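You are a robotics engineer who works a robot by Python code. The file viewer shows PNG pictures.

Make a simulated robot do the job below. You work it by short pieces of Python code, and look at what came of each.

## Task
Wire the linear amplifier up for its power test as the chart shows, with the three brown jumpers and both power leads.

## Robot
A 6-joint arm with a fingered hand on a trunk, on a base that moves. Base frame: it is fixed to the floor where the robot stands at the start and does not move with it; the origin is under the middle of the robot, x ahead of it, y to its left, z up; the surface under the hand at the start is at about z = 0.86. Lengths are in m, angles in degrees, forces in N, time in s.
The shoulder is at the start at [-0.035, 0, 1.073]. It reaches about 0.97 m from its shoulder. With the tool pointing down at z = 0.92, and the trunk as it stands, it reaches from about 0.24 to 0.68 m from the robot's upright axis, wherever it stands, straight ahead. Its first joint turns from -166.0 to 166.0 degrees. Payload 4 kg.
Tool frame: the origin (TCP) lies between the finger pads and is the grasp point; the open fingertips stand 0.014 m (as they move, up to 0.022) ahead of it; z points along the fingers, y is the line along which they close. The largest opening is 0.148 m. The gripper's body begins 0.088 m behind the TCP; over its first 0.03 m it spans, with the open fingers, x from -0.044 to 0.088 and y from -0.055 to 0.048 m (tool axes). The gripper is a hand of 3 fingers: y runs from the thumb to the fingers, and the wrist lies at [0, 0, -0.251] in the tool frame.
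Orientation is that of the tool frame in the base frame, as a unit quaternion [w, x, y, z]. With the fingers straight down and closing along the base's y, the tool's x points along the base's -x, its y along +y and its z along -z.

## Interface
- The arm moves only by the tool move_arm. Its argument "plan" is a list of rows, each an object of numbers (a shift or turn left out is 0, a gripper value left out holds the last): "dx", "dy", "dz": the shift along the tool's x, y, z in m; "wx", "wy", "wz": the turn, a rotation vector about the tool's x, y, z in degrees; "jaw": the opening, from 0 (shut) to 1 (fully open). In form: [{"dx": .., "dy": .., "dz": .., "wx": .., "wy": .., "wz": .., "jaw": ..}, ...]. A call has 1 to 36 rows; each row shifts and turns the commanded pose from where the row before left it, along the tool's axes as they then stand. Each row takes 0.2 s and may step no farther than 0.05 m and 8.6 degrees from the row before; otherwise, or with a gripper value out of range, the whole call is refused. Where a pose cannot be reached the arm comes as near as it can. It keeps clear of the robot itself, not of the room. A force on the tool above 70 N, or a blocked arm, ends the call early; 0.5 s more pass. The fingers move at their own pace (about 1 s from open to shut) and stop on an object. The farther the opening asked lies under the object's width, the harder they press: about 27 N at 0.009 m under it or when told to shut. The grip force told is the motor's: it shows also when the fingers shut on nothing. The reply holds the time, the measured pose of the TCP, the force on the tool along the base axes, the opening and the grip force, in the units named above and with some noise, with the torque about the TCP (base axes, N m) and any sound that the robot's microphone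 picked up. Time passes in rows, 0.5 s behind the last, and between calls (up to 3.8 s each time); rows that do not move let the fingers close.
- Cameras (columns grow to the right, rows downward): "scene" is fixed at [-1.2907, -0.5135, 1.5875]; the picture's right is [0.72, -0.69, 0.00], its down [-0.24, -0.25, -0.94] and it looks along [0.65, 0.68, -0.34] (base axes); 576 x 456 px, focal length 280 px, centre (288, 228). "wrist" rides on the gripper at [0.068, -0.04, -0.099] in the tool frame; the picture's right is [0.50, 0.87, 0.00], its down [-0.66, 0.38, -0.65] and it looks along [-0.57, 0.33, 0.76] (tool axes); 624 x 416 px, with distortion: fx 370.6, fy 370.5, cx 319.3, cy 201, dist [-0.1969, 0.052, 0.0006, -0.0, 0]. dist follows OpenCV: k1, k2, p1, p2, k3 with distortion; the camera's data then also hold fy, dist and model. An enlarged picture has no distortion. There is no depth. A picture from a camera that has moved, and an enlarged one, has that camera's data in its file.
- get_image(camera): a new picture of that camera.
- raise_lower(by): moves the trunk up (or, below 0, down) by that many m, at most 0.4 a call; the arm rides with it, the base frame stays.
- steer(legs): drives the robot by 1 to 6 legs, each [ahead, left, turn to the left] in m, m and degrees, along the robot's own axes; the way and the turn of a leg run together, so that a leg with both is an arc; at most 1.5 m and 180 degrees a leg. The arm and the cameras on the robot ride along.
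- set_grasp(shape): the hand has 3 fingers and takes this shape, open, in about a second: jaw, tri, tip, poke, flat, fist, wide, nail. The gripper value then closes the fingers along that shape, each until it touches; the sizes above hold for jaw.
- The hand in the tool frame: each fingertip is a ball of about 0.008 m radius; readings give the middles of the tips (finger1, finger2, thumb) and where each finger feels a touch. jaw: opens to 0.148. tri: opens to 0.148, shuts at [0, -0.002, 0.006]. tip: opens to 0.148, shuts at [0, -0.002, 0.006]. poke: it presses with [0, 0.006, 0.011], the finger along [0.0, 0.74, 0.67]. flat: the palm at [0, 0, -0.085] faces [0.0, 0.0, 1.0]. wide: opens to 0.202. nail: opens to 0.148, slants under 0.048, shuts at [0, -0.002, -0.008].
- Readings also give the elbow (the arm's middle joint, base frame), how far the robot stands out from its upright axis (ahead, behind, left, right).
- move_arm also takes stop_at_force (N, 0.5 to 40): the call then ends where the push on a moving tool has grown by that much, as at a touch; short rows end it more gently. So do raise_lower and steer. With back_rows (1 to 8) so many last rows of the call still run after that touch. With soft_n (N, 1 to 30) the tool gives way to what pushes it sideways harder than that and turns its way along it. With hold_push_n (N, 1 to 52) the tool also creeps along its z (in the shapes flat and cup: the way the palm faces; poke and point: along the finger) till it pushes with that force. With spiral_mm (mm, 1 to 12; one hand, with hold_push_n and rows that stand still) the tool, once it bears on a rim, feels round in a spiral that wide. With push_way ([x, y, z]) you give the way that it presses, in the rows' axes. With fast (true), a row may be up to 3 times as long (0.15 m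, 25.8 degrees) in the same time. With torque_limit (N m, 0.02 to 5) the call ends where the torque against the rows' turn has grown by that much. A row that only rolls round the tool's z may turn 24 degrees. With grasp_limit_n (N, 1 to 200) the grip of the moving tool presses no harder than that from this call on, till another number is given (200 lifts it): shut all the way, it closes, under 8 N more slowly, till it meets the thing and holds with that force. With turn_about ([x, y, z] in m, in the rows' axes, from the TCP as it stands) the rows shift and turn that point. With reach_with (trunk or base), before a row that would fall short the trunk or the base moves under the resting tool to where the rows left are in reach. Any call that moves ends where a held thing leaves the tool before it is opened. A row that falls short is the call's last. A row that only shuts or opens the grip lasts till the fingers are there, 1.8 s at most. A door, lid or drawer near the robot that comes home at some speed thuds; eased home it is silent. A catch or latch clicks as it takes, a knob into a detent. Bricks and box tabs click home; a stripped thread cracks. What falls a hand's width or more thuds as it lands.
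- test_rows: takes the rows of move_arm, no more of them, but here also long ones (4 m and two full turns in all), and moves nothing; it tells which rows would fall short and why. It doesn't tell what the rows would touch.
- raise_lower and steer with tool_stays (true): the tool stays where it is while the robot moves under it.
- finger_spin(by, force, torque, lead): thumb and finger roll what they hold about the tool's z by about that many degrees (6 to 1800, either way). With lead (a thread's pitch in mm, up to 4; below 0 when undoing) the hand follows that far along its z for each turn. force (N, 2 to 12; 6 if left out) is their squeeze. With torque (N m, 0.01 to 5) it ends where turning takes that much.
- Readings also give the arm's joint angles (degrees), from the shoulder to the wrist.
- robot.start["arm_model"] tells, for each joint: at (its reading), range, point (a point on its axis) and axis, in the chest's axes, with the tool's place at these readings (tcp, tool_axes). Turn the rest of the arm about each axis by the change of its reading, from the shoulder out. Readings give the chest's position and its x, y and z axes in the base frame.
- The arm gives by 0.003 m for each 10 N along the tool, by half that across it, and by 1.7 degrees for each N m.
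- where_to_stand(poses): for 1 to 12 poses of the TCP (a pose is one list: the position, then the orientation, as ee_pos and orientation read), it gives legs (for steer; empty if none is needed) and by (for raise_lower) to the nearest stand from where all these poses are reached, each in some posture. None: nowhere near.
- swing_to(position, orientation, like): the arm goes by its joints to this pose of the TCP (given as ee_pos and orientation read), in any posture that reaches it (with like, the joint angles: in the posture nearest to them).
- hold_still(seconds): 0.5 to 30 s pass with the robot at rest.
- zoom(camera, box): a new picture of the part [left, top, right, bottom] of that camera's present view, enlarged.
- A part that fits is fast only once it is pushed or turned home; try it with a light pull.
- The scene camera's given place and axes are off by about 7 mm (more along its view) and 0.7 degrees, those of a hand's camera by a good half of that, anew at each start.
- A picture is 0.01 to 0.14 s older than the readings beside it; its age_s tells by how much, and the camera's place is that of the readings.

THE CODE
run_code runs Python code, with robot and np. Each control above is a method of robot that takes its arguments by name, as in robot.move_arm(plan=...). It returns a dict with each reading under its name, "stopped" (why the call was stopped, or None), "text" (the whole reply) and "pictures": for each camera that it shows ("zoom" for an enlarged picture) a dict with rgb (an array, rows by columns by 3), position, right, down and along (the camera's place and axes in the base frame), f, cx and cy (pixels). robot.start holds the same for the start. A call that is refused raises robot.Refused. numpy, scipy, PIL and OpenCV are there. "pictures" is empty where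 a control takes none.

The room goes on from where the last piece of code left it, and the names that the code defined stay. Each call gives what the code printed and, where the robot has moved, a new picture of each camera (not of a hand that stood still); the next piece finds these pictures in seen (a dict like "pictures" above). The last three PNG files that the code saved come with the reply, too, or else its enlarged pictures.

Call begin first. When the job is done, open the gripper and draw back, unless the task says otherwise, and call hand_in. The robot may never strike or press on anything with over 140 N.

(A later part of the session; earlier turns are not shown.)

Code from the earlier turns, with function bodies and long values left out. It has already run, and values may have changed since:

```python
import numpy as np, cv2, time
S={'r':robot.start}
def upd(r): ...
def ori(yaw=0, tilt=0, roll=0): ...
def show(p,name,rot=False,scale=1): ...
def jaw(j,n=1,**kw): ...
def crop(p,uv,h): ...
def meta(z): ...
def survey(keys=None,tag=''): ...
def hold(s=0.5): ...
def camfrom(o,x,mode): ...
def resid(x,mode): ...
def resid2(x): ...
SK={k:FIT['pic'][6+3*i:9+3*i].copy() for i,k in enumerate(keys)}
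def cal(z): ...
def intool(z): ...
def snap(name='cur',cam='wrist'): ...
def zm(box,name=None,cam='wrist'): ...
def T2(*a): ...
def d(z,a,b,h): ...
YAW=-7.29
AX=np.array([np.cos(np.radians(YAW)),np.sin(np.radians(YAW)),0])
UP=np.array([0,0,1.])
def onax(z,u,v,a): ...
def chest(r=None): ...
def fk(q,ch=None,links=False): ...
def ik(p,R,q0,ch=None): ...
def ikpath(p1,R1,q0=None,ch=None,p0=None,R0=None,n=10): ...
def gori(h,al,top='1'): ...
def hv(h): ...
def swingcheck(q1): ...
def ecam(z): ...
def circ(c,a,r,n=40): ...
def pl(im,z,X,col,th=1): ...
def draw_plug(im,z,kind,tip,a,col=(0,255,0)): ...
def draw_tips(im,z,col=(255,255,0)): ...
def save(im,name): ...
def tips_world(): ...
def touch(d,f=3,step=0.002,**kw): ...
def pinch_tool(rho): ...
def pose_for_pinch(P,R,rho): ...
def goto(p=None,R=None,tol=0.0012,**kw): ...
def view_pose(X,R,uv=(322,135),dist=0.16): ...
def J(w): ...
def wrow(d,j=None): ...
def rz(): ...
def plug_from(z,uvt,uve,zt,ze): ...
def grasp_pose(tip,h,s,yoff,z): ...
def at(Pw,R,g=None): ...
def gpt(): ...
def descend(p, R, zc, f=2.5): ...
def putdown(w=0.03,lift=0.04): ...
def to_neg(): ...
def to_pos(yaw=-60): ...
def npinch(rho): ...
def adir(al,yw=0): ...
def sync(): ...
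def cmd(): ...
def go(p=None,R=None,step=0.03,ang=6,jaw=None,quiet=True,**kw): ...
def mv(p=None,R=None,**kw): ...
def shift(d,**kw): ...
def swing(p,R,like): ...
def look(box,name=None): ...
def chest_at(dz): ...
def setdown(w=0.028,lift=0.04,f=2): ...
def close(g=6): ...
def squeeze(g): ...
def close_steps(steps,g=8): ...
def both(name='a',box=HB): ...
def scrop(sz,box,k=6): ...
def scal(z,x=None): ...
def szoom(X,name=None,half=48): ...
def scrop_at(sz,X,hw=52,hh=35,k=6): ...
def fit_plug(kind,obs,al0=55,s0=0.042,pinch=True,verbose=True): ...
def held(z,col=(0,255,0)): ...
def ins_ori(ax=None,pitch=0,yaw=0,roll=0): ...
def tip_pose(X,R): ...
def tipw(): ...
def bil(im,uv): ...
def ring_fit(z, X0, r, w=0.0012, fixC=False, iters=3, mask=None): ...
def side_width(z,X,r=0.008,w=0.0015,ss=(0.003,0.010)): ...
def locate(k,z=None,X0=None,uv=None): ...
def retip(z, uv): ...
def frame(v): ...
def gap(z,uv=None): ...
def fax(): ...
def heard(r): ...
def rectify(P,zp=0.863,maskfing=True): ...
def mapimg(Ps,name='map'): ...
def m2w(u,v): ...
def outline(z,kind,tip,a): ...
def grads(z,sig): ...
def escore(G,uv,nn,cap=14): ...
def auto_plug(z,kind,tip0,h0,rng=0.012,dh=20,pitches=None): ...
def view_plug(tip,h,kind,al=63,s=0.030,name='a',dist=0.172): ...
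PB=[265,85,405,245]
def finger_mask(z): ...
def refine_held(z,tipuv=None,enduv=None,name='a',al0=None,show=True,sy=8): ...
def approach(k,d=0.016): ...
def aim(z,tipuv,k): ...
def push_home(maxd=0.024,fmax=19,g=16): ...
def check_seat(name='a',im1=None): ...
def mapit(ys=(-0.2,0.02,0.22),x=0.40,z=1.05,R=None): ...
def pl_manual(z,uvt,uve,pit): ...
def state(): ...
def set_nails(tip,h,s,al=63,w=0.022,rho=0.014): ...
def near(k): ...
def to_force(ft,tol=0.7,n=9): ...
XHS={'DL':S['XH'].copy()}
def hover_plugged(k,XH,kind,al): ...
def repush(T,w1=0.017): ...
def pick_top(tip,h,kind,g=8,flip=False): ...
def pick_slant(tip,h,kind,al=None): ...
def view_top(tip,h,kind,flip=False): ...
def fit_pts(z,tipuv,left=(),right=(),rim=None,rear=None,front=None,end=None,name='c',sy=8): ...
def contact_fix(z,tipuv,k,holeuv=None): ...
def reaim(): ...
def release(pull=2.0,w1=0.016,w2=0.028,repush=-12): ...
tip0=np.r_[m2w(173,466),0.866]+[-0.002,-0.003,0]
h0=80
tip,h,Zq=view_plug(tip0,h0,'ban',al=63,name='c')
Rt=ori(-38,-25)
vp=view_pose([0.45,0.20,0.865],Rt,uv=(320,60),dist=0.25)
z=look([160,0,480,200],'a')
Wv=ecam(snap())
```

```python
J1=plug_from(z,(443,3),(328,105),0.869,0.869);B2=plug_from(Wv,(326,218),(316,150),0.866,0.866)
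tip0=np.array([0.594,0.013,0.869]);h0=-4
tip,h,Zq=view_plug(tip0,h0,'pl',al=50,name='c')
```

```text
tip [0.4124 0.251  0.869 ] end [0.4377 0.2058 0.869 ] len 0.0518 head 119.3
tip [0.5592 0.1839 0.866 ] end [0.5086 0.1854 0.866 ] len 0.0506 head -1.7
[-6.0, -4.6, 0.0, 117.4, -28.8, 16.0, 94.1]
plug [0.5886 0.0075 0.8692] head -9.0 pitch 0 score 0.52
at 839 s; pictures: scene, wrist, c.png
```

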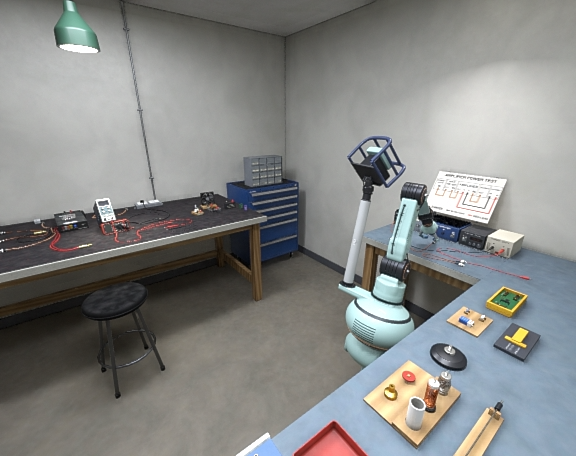

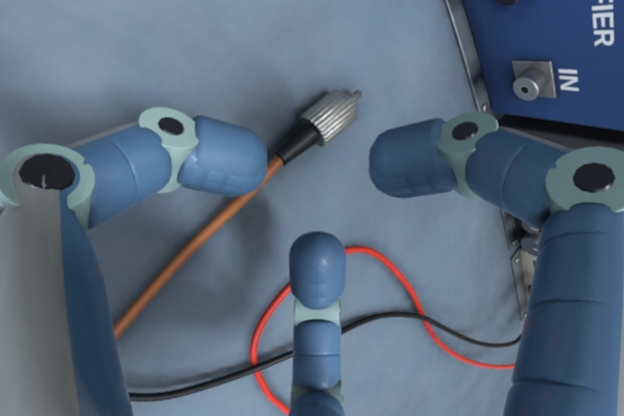

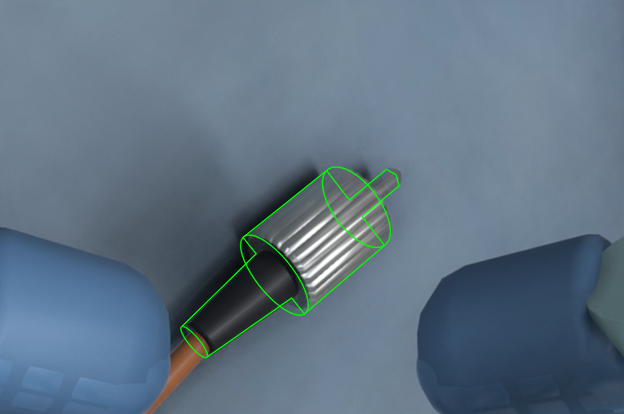

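```python
ok=pick_slant(tip,h,'pl');print(ok)
if ok:
    squeeze(14);K='AO'
    mv([0.59,0.11,0.905],gori(YAW,50),step=0.01,ang=3)
    Ri=ins_ori();mv(tip_pose(SK[K]-AX*0.04+UP*0.003,Ri),Ri,step=0.01,ang=3)
    z=look(PB,'b');state();print(S['r']['joint angles'])
```

```text
stop: stopped in row 2: the force on the tool changed by as much as was aske [0.5566 0.0132 0.8715] [0.4, -1.1, 1.9]
  pos [0.5563 0.0128 0.8715] F [-0.36, 0.16, 1.38] w 0.026 g 0.0 touch [None, None, [-6, -45, -8]] 
  tips z [0.8913 0.8703 0.8713]
  pos [0.5561 0.0148 0.8697] F [-0.18, 1.58, 3.2] w 0.0162 g 4.8 touch [[7, 3, -3], [-8, -1, -2], [-6, -8, -3]] 
  pos [0.5557 0.0151 0.8701] F [0.19, 0.1, 4.55] w 0.0139 g 5.1 touch [[7, 3, -3], [-7, 0, -3], [-5, -9, -2]] 
  pos [0.5553 0.0147 0.8712] F [0.86, -0.34, 7.29] w 0.0139 g 4.8 touch [[8, 3, -3], [-8, 0, -3], [-5, -7, -2]] 
  pos [0.5565 0.0136 0.8979] F [0.1, -0.1, -0.24] w 0.0105 g 3.3 touch [None, [-8, 0, 0], [-5, -8, -2]] 
False
at 849 s; pictures: scene, wrist, a.png
```

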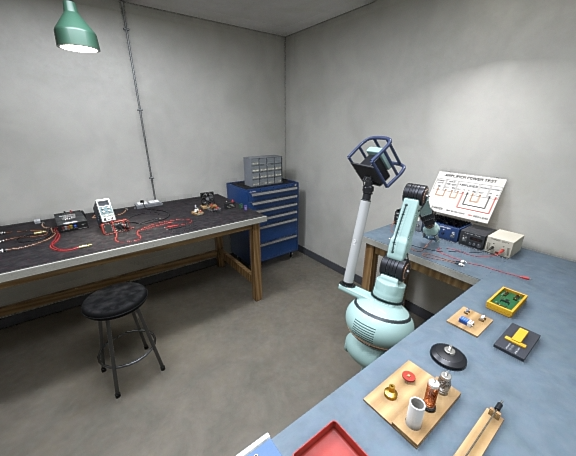

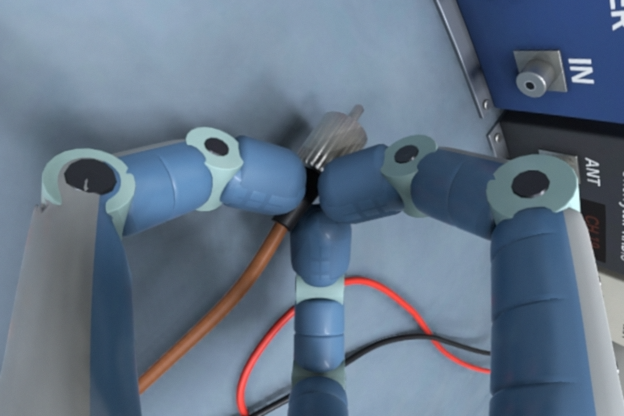

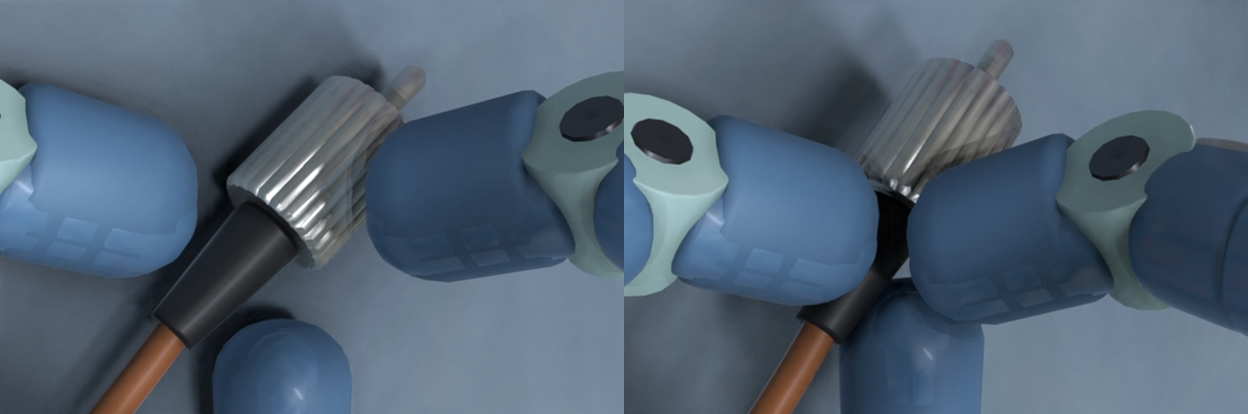

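```python
squeeze(14);hold(1);state();z=look(PB,'a')
```

```text
pos [0.5565 0.0137 0.8979] F [-0.23, -0.17, -0.22] w 0.008 g 6.0 touch [None, [-7, 0, -3], [-4, -8, -2]] 
  pos [0.5565 0.0137 0.8979] F [0.05, 0.02, -0.31] w 0.0079 g 6.7 touch [None, [-7, -1, -3], [-5, -7, -2]]
at 854 s; pictures: scene, wrist, a.png
```

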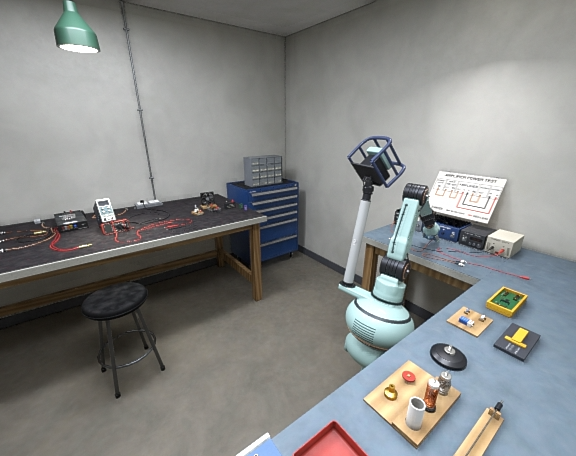

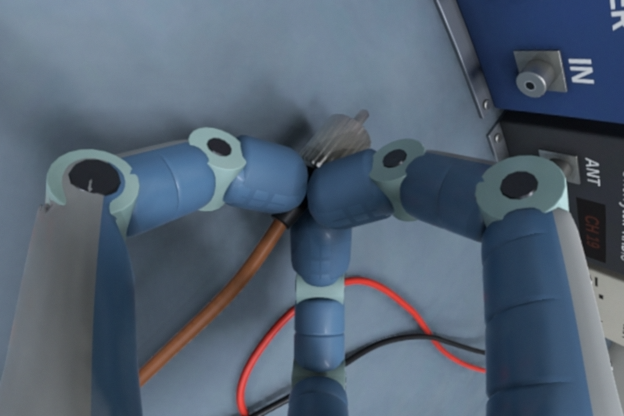

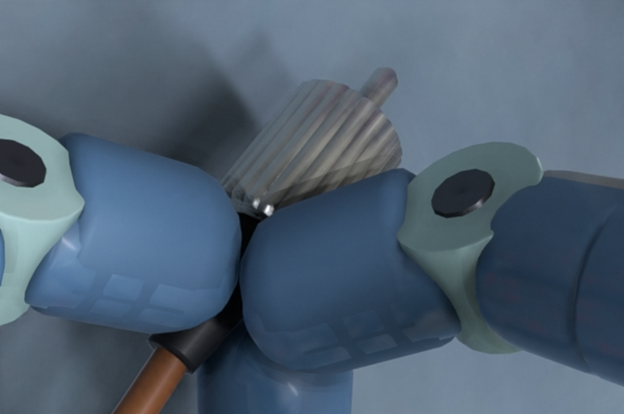

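```python
K='AO'
mv([0.59,0.11,0.905],gori(YAW,50),step=0.01,ang=3)
Ri=ins_ori();mv(tip_pose(SK[K]-AX*0.04+UP*0.003,Ri),Ri,step=0.01,ang=3)
z=look(PB,'a');state();print(S['r']['joint angles'])
```

```text
pos [0.615  0.1289 0.9089] F [0.38, -0.15, -0.17] w 0.0073 g 6.8 touch [None, [-7, 1, -2], [-4, -8, -1]] 
[-21.0, 9.4, 0.0, 106.2, -85.4, 24.5, 159.3]
at 859 s; pictures: scene, wrist, a.png
```

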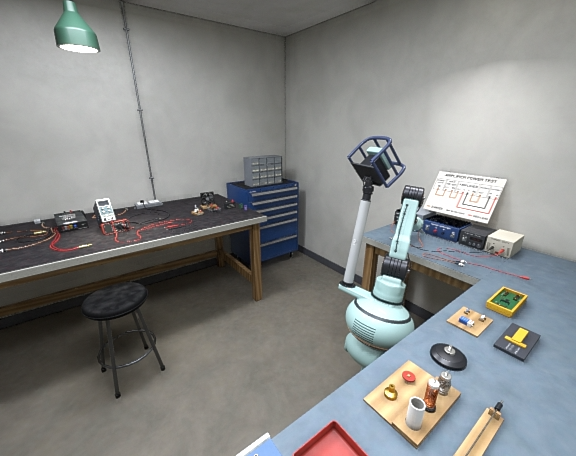

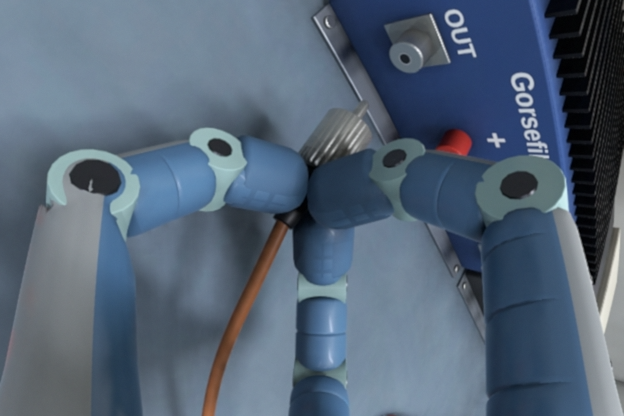

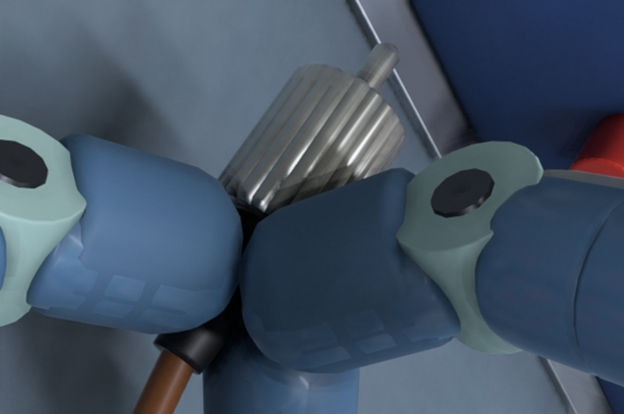

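```python
im=refine_held(z,(390,47),(175,351),name='c')
r=upd(robot.raise_lower(by=-0.04,tool_stays=True));hold();sync();print(r['chest position'],r['stopped'],r['joint angles'])
z=near(K)
```

```text
tip [0.0201 0.0086 0.0304] al,yaw [41.8 -4.9] s 0.0428 sd [0.0003 0.0002 0.0006 0.8072 0.6101] n 39 priors [ 1.3 -0.1 -0.6 -0.6  1.   0.1  0.5]
[-0.0454, 0.0007, 0.8791] None [-22.1, 4.5, 0.0, 104.9, -74.4, 26.6, 147.3]
AO by z [0.6922 0.1143 0.9005] by width [0.6907 0.1157 0.9021] [0.0082 0.0082]
[-21.9, 9.3, 0.0, 96.4, -62.8, 32.0, 137.8]
  pos [0.6501 0.1213 0.904 ] F [-0.03, -0.36, -0.24] w 0.0072 g 6.6 touch [None, [-6, 1, -2], [-4, -8, -2]] 
model tip px [297. 249.]
at 864 s; pictures: scene, wrist, c.png, b.png, a.png
```

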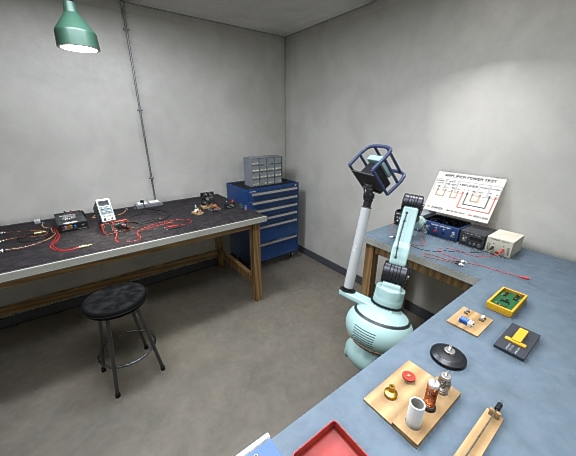

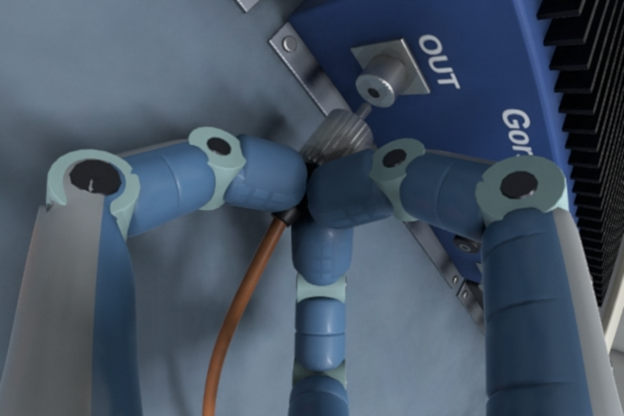

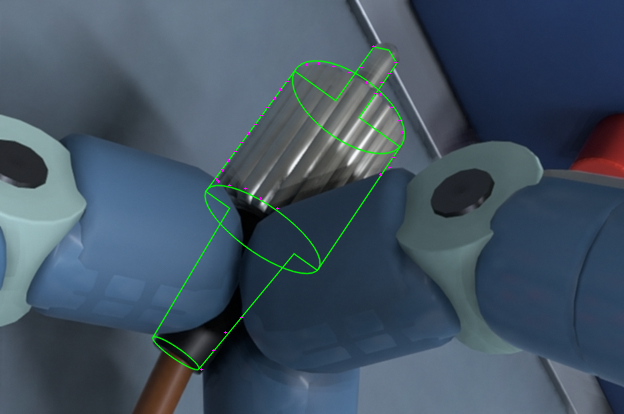

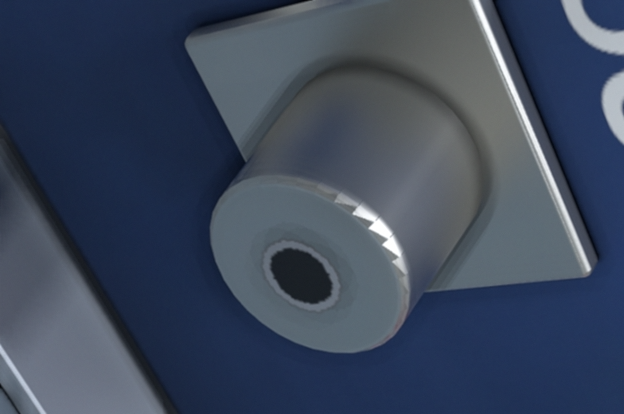

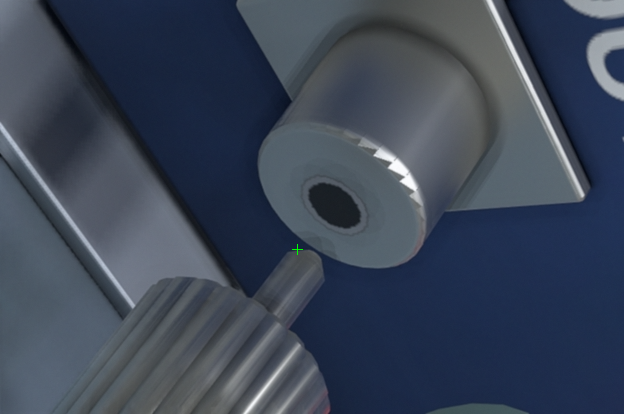

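```python
aim(z,(311,256),K)
z=ecam(zm(S['TB'],'a'))
```

```text
tip moved [ 0.   0.8 -1. ] mm (along, side, up)
AO by z [0.6921 0.115  0.9005] by width [0.6916 0.1155 0.9012] [0.008  0.0081]
hole - tip [ 5.4  1.  -0. ]
  pos [0.6564 0.1209 0.9047] F [-2.01, 0.03, -0.46] w 0.0067 g 14.2 touch [None, [-7, 1, -2], [-4, -7, -2]] 
tip - hole [ 4. -0.  0.]
at 868 s; pictures: scene, wrist, a.png
```

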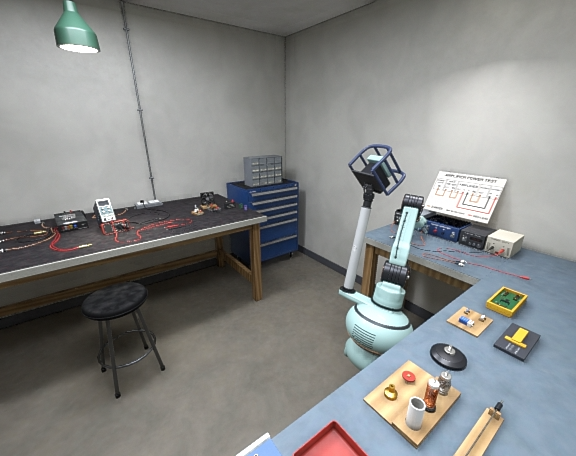

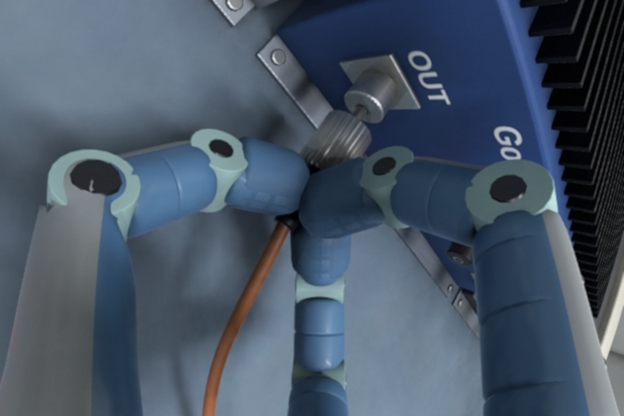

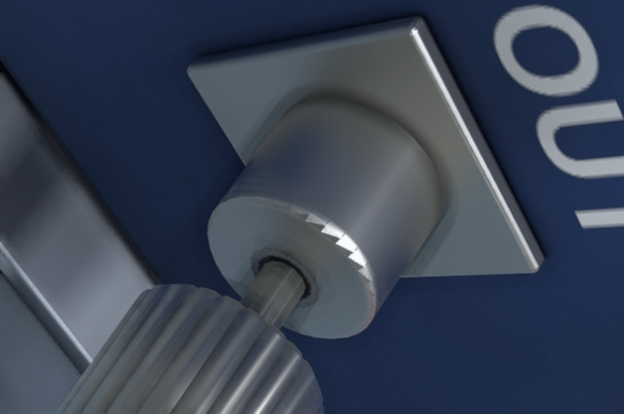

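```python
sn=push_home(0.023);print(sn)
if sn: release(w1=0.017);XHS[K]=S['XH'].copy()
```

```text
depth 7.0 F [-4.9 -0.3 -0.6] w 0.0068 16.2 []
  depth 10.0 F [-7.7  0.  -0.8] w 0.0071 15.5 []
  depth 13.0 F [-8.9  0.3 -1.1] w 0.0073 15.9 []
  depth 16.0 F [-10.    0.8  -1.6] w 0.0074 16.0 []
  depth 19.0 F [-11.2   0.2  -1.1] w 0.0077 15.5 []
  off by [-0.007   0.0014  0.0012] 0.16
  depth 22.0 F [-14.4   1.1  -2.3] w 0.0076 16.7 ['heard: snap']
  pos [0.6704 0.1199 0.9052] F [-14.17, 2.95, -2.3] w 0.0076 g 16.7 touch [[-4, -3, -9], [-8, -1, -3], [-2, -8, -4]] 
True
  f -7.4 ;  f -2.6 ;  f -1.6 ;  f 0.5 ;  f 1.0 ;  f 0.8 ;  f 0.2 ;  f 0.2 ;  f 0.4 ;  f -2.1 ;  f -3.2 ;  f -3.8 ;  off by [-0.0059  0.0013  0.0026] 0.0
  f -5.5 ;  stop: stopped in row 3: the held thing left the tool; the commanded pose is  [0.6702 0.12   0.9076] [-3.3, -0.1, 2.3]
  f -2.8 ;  off by [-0.007   0.0039  0.0039] 0.11
  f -6.1 ;  off by [-0.0078  0.0037  0.0049] 0.11
  f -9.7 ;  off by [-0.0088  0.0038  0.0071] 0.11
  f -10.7 ;  off by [-0.0063  0.0029  0.0048] 0.19
  f -3.6 ;  off by [-0.0056  0.0027  0.0047] 0.11
  f -3.0 ;  off by [-0.0047  0.0023  0.0046] 0.19
  f -3.0 ;  off by [-0.0048  0.0012  0.0042] 0.28
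  f -2.5 ;  pos [0.6534 0.122  0.9364] F [0.07, -0.41, -0.1] w 0.0278 g 0.0 touch [None, None, None]
at 910 s; pictures: scene, wrist, a.png, b.png
```

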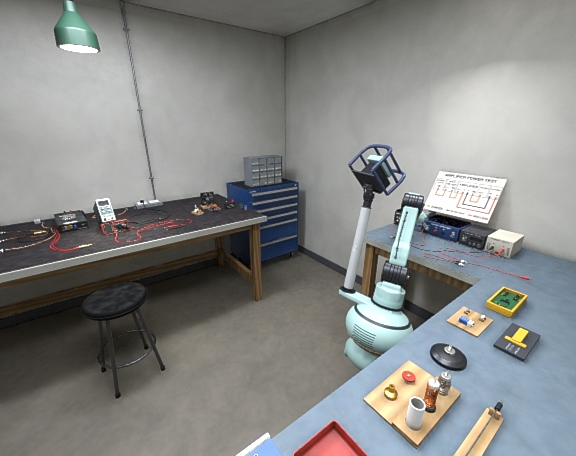

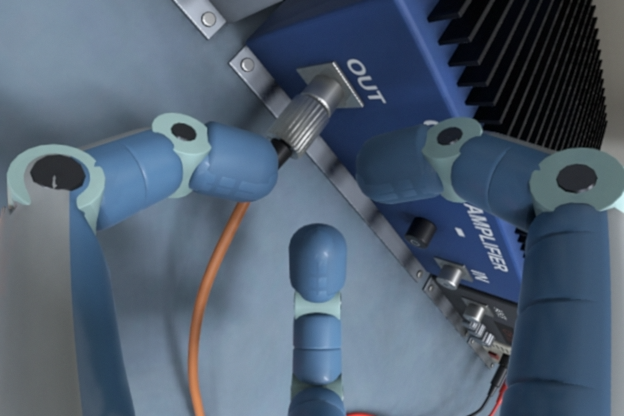

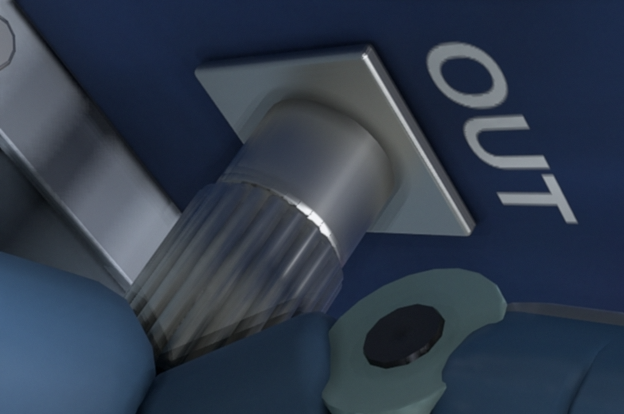

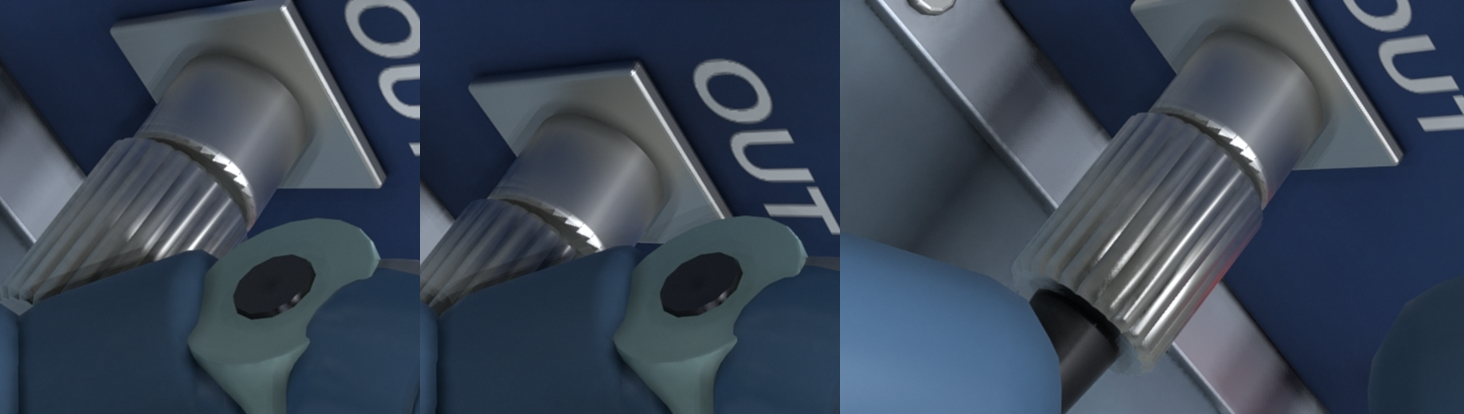

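```python
z,T=hover_plugged('AO',XHS['AO'],'pl',38)
```

```text
at 911 s; pictures: scene, wrist, a.png
```

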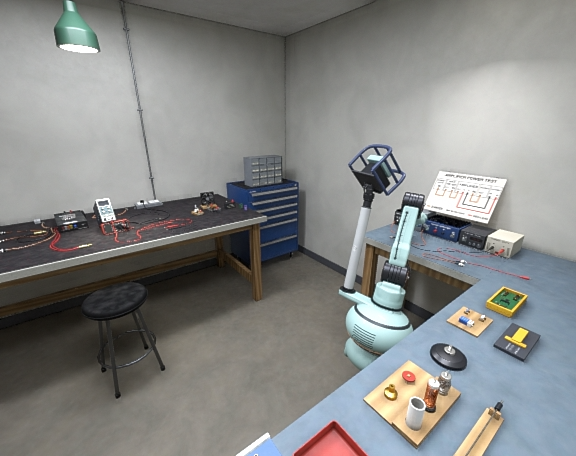

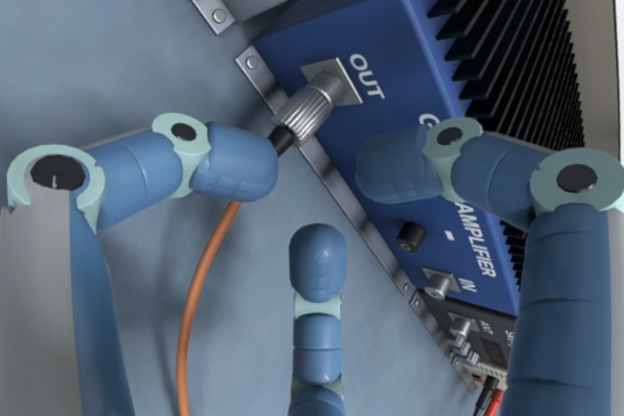

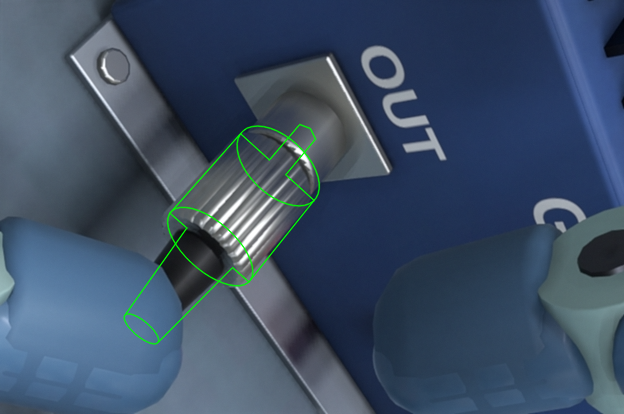

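```python
def repush(T,w1=0.017,w2=0.028,f=-14,dz=-0.0015):
    Ri=cmd()[1];T=T+UP*dz
    go(tip_pose(T-AX*0.012,Ri),step=0.005,stop_at_force=3)
    jaw(J(0.02),2);go(tip_pose(T-AX*0.004,Ri),step=0.003,stop_at_force=3)
    upd(robot.move_arm(plan=[dict(jaw=0)]*5,grasp_limit_n=12));hold(0.6);state()
    im0=zm([290,70,419,190])['rgb']
    to_force(f,tol=1.5,n=6);state();im1=zm([290,70,419,190])['rgb'];to_force(-2,tol=1.5,n=4)
    jaw(J(w1),2,grasp_limit_n=200);hold(0.5)
    shift(-AX*0.008+UP*0.001,step=0.003,stop_at_force=4)
    if w2>w1+0.003: jaw(J(w2),2)
    shift(-AX*0.012+UP*0.03,step=0.006,stop_at_force=4)
    hold();S['XH']=T-AX*0.011;check_seat('b',np.hstack([im0[:,100:520],im1[:,100:520]]))
repush(T)
```

```text
pos [0.661  0.1197 0.9026] F [-1.71, -0.32, 0.61] w 0.0047 g 9.2 touch [[0, 0, -4], [-6, 1, -1], [-3, -8, -3]] 
  f -8.4 ;  f -11.5 ;  f -12.3 ;  f -13.6 ;  pos [0.6667 0.1171 0.9044] F [-13.55, 1.53, -0.3] w 0.0051 g 12.5 touch [None, [-6, -1, -3], [-2, -9, -1]] 
  f -6.7 ;  f -4.8 ;  f -0.1 ;
at 932 s; pictures: scene, wrist, b.png
```

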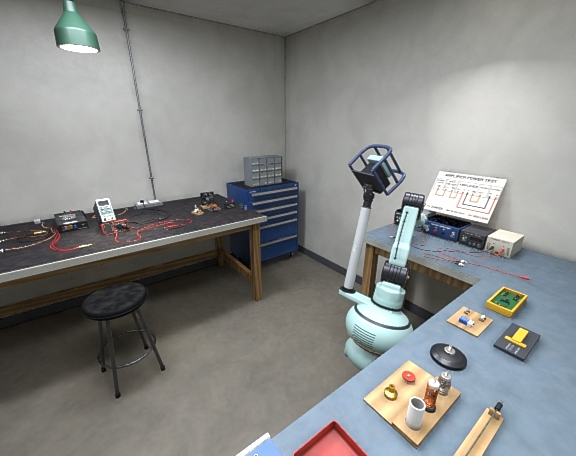

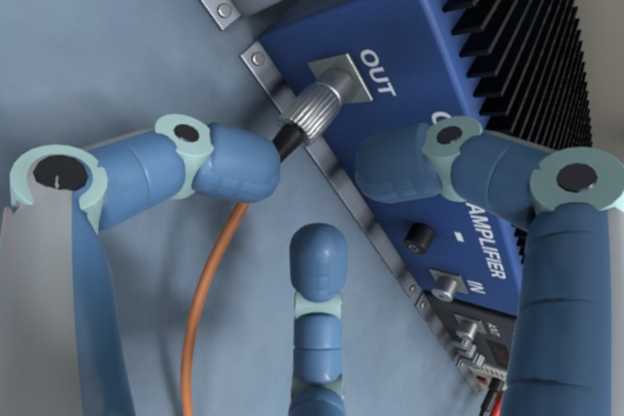

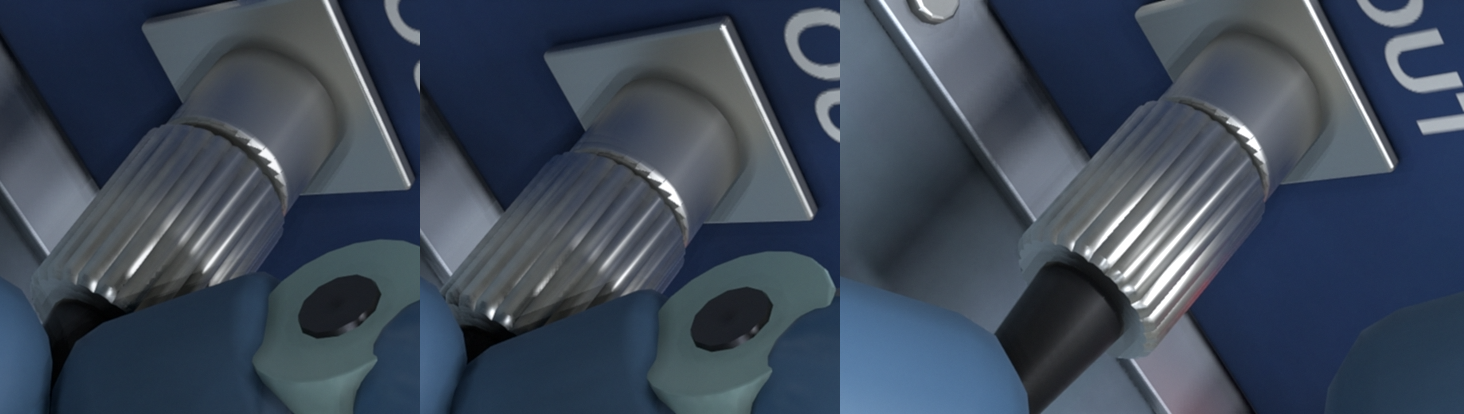

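```python
shift([-0.03,0,0.04]);jaw(J(0.036))
mv([0.52,0.16,0.975],gori(20,62))
tip,h,Zq=view_plug(J1[0],J1[1],'pl',al=50,name='c')
```

```text
[-6.3, 12.4, 0.0, 84.2, 34.5, 87.9, -59.9]
plug [0.4204 0.2572 0.8749] head 134.3 pitch 10 score 0.19
at 941 s; pictures: scene, wrist, c.png
```

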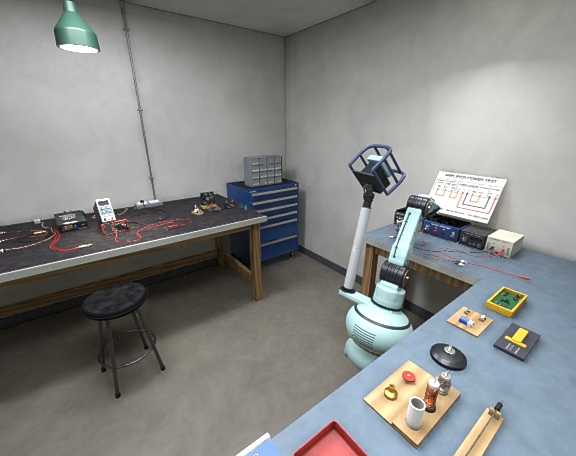

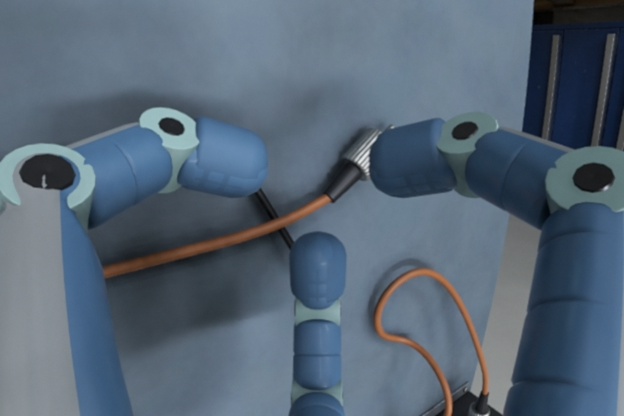

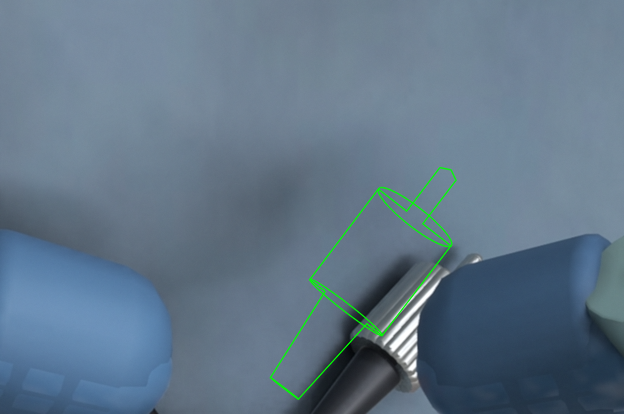

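```python
Wv=ecam(snap());tip0,h0=plug_from(Wv,(393,125),(331,199),0.869,0.869)
tip,h,Zq=view_plug(tip0,h0,'pl',al=50,name='c')
```

```text
tip [0.4399 0.2693 0.869 ] end [0.4685 0.2258 0.869 ] len 0.0521 head 123.3
[-8.3, 19.4, 0.0, 72.9, 33.7, 92.2, -59.0]
plug [0.4408 0.2664 0.8692] head 120.6 pitch 0 score 0.57
at 942 s; pictures: scene, wrist, c.png
```

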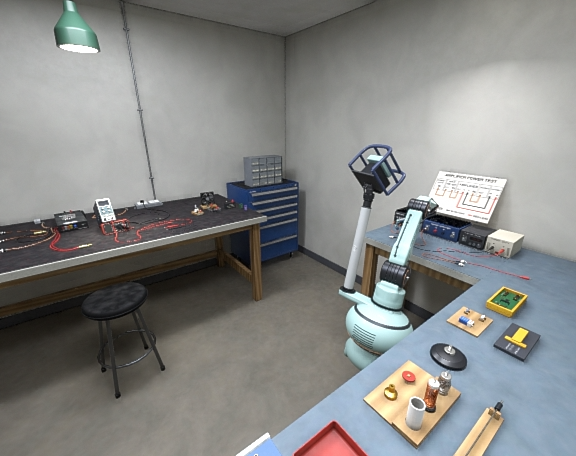

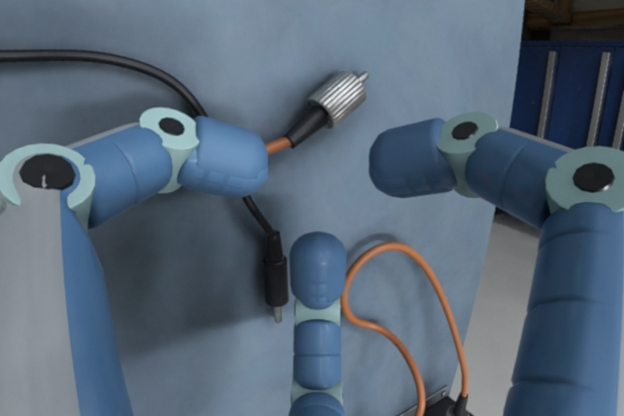

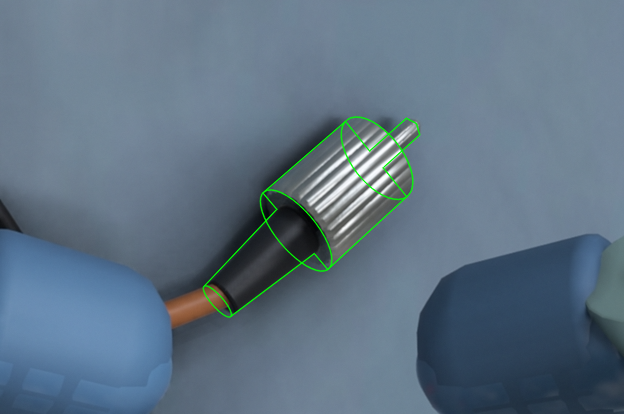

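```python
Wv=ecam(snap());B2=plug_from(Wv,(278,322),(274,232),0.866,0.866)
ok=pick_slant(tip,h,'pl');print(ok)
squeeze(13)
```

```text
tip [0.5594 0.2087 0.866 ] end [0.5086 0.212  0.866 ] len 0.0509 head -3.7
  stop: stopped in row 3: the force on the tool changed by as much as was aske [0.4579 0.2395 0.8715] [0.6, 0.8, 1.4]
  pos [0.4579 0.2392 0.8718] F [0.64, 0.18, 1.24] w 0.0253 g 0.1 touch [None, None, [-5, -45, -7]] 
  tips z [0.8913 0.8715 0.8713]
  pos [0.4581 0.2403 0.8693] F [-0.04, 0.13, 0.23] w 0.0173 g 0.0 touch [None, None, [-5, -41, -8]] 
  pos [0.458  0.2399 0.8691] F [-0.15, -0.29, 3.52] w 0.0143 g 7.4 touch [[6, 2, -4], [-8, 0, -3], [-6, -8, -3]] 
  pos [0.4578 0.2399 0.869 ] F [1.19, -0.59, 4.79] w 0.0144 g 8.2 touch [[7, 2, -4], [-8, 0, -3], [-4, -9, -3]] 
  pos [0.4593 0.2392 0.8999] F [0.22, 0.05, -0.11] w 0.0099 g 3.5 touch [None, [-10, 0, -4], [-5, -7, -3]] 
False
  pos [0.4593 0.2392 0.8999] F [-0.24, 0.09, -0.26] w 0.0081 g 5.7 touch [None, [-7, 1, -2], [-2, -7, -3]]
at 954 s; pictures: scene, wrist, a.png
```

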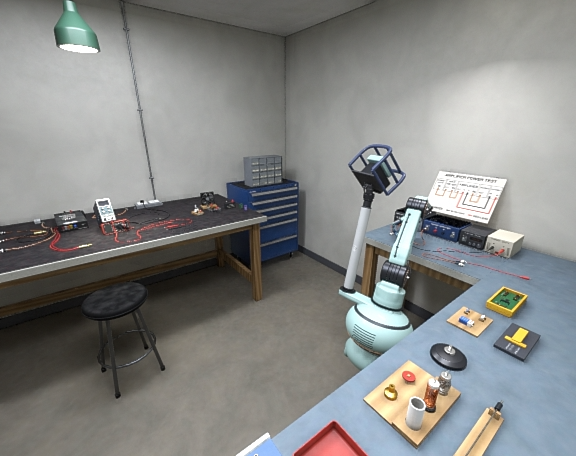

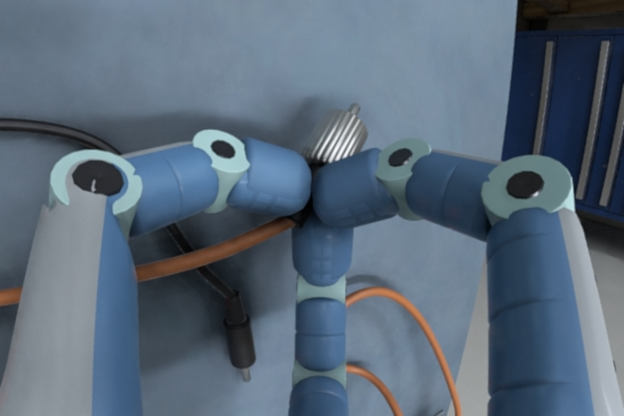

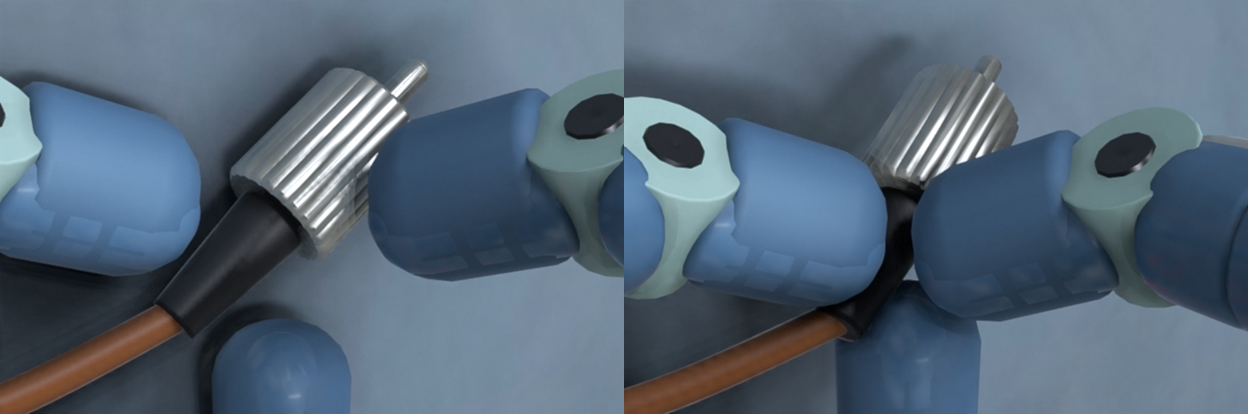

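```python
K='TX'
mv([0.48,0.21,0.92],gori(85,48),step=0.008,ang=3)
mv([0.53,0.16,0.915],gori(35,50),step=0.008,ang=3)
mv([0.59,0.175,0.91],gori(5,48),step=0.008,ang=3);hold();state();P1=snap()
Ri=ins_ori(adir(36));mv(SK[K]-AX*0.04+UP*0.003-Ri@S['tip'],Ri,step=0.01,ang=3)
z=look(PB,'a');state();print(S['r']['joint angles']);show(P1,'b')
```

```text
pos [0.5927 0.1757 0.91  ] F [0.18, 0.03, -0.09] w 0.0058 g 8.6 touch [[0, 0, -5], [-6, 1, -4], [-2, -6, -4]] 
  pos [0.6271 0.1961 0.9061] F [-0.14, -0.24, -0.39] w 0.0058 g 9.1 touch [[1, 0, -6], [-6, 1, -4], [-2, -6, -4]] 
[-29.8, 10.4, 0.0, 98.8, -78.5, 33.7, 153.9]
at 966 s; pictures: scene, wrist, a.png, b.png
```

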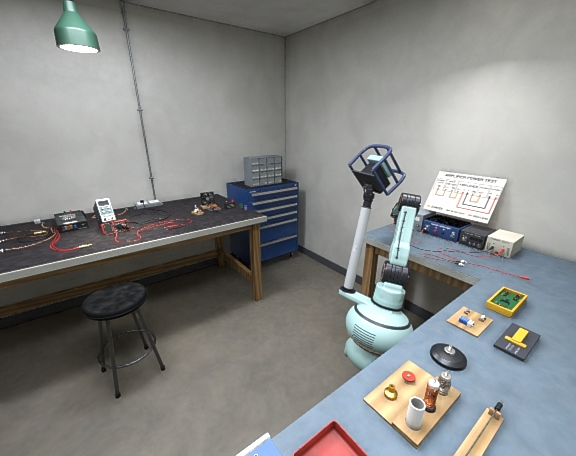

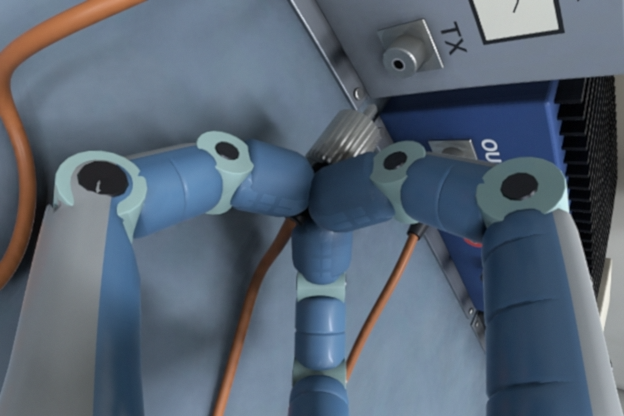

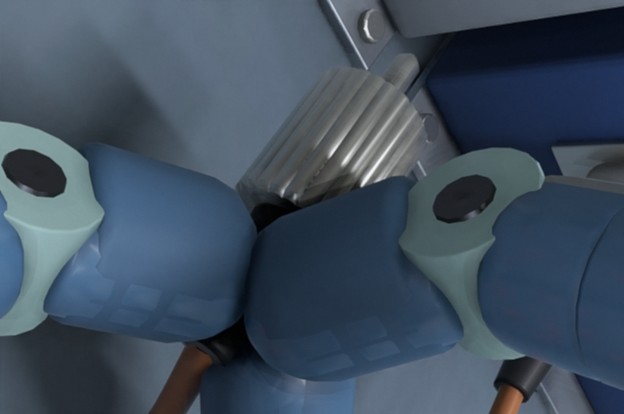

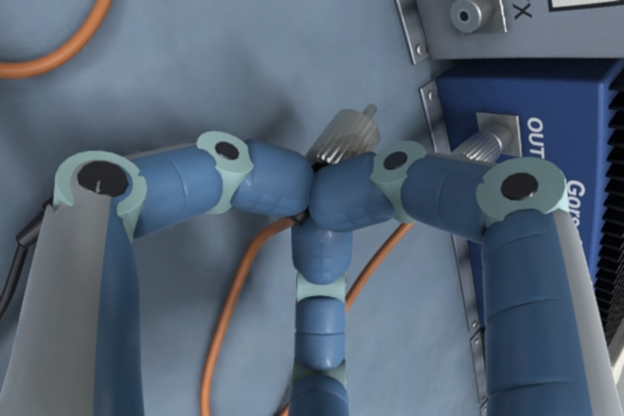

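```python
im=refine_held(z,(412,58),(207,344),name='c')
z=near(K)
```

```text
tip [0.02   0.0125 0.0314] al,yaw [37.8 -1.3] s 0.0455 sd [0.0003 0.0003 0.0007 0.7775 0.5626] n 40 priors [ 2.5  0.4 -0.2 -0.8  0.7 -0.2  1.1]
TX by z [0.6999 0.1828 0.9005] by width [0.6939 0.1878 0.906 ] [0.009  0.0081]
[-28.8, 13.0, 0.0, 94.2, -72.6, 34.3, 147.7]
  pos [0.6583 0.1904 0.9005] F [-0.08, 0.11, -0.21] w 0.0058 g 9.2 touch [[0, 0, -6], [-5, 0, -5], [-3, -6, -4]] 
model tip px [298. 249.]
at 969 s; pictures: scene, wrist, c.png, b.png, a.png
```

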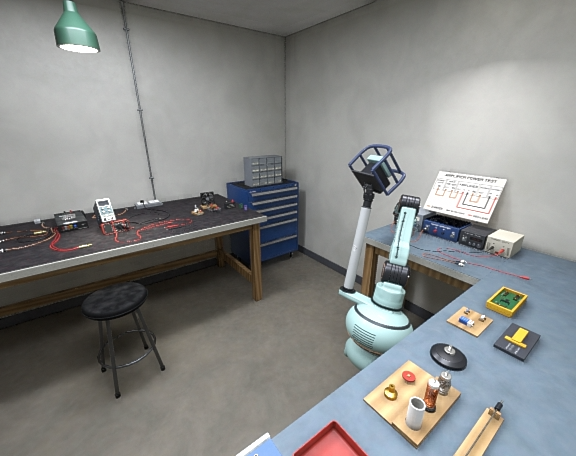

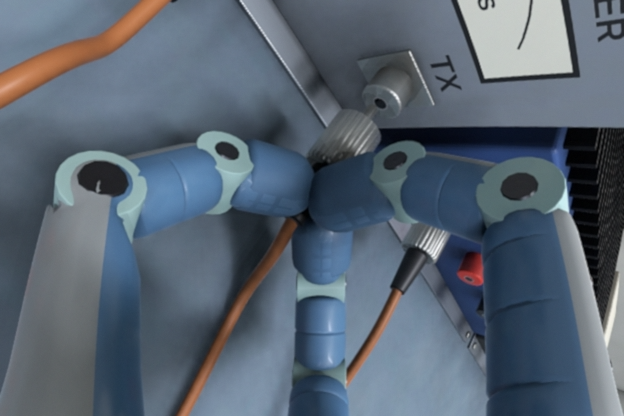

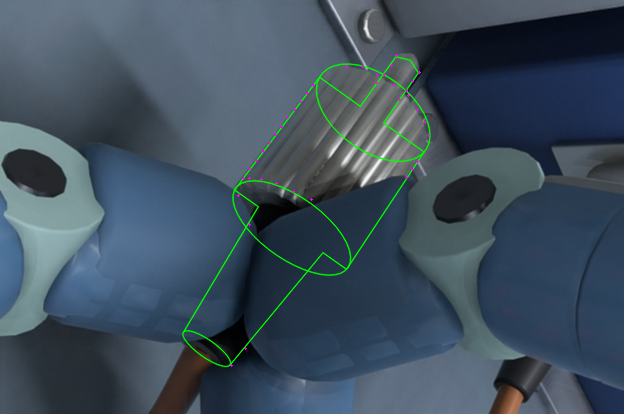

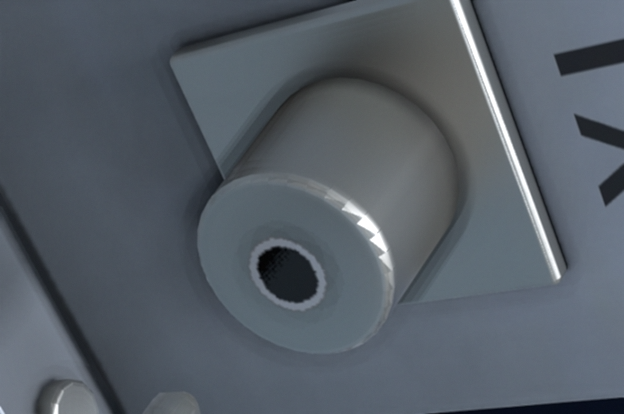

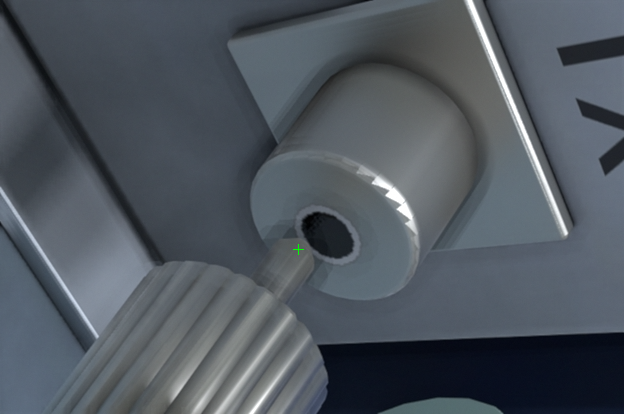

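```python
aim(z,(302,244),K)
z=ecam(zm(S['TB'],'a'))
```

```text
tip moved [ 0.2 -0.4 -0.5] mm (along, side, up)
TX by z [0.6998 0.1823 0.9005] by width [0.6985 0.1836 0.9019] [0.0081 0.0082]
hole - tip [ 2.5 -0.8  1.1]
  stop: stopped in row 7: the force on the tool changed by as much as was aske [0.663  0.1884 0.9017] [-1.4, 0.5, -0.4]
  pos [0.6629 0.1885 0.9018] F [-1.48, -0.04, -0.48] w 0.0039 g 8.8 touch [[-2, 0, -6], [-6, 1, -3], [-2, -5, -4]] 
tip - hole [2.4 0.  0. ]
at 973 s; pictures: scene, wrist, a.png
```

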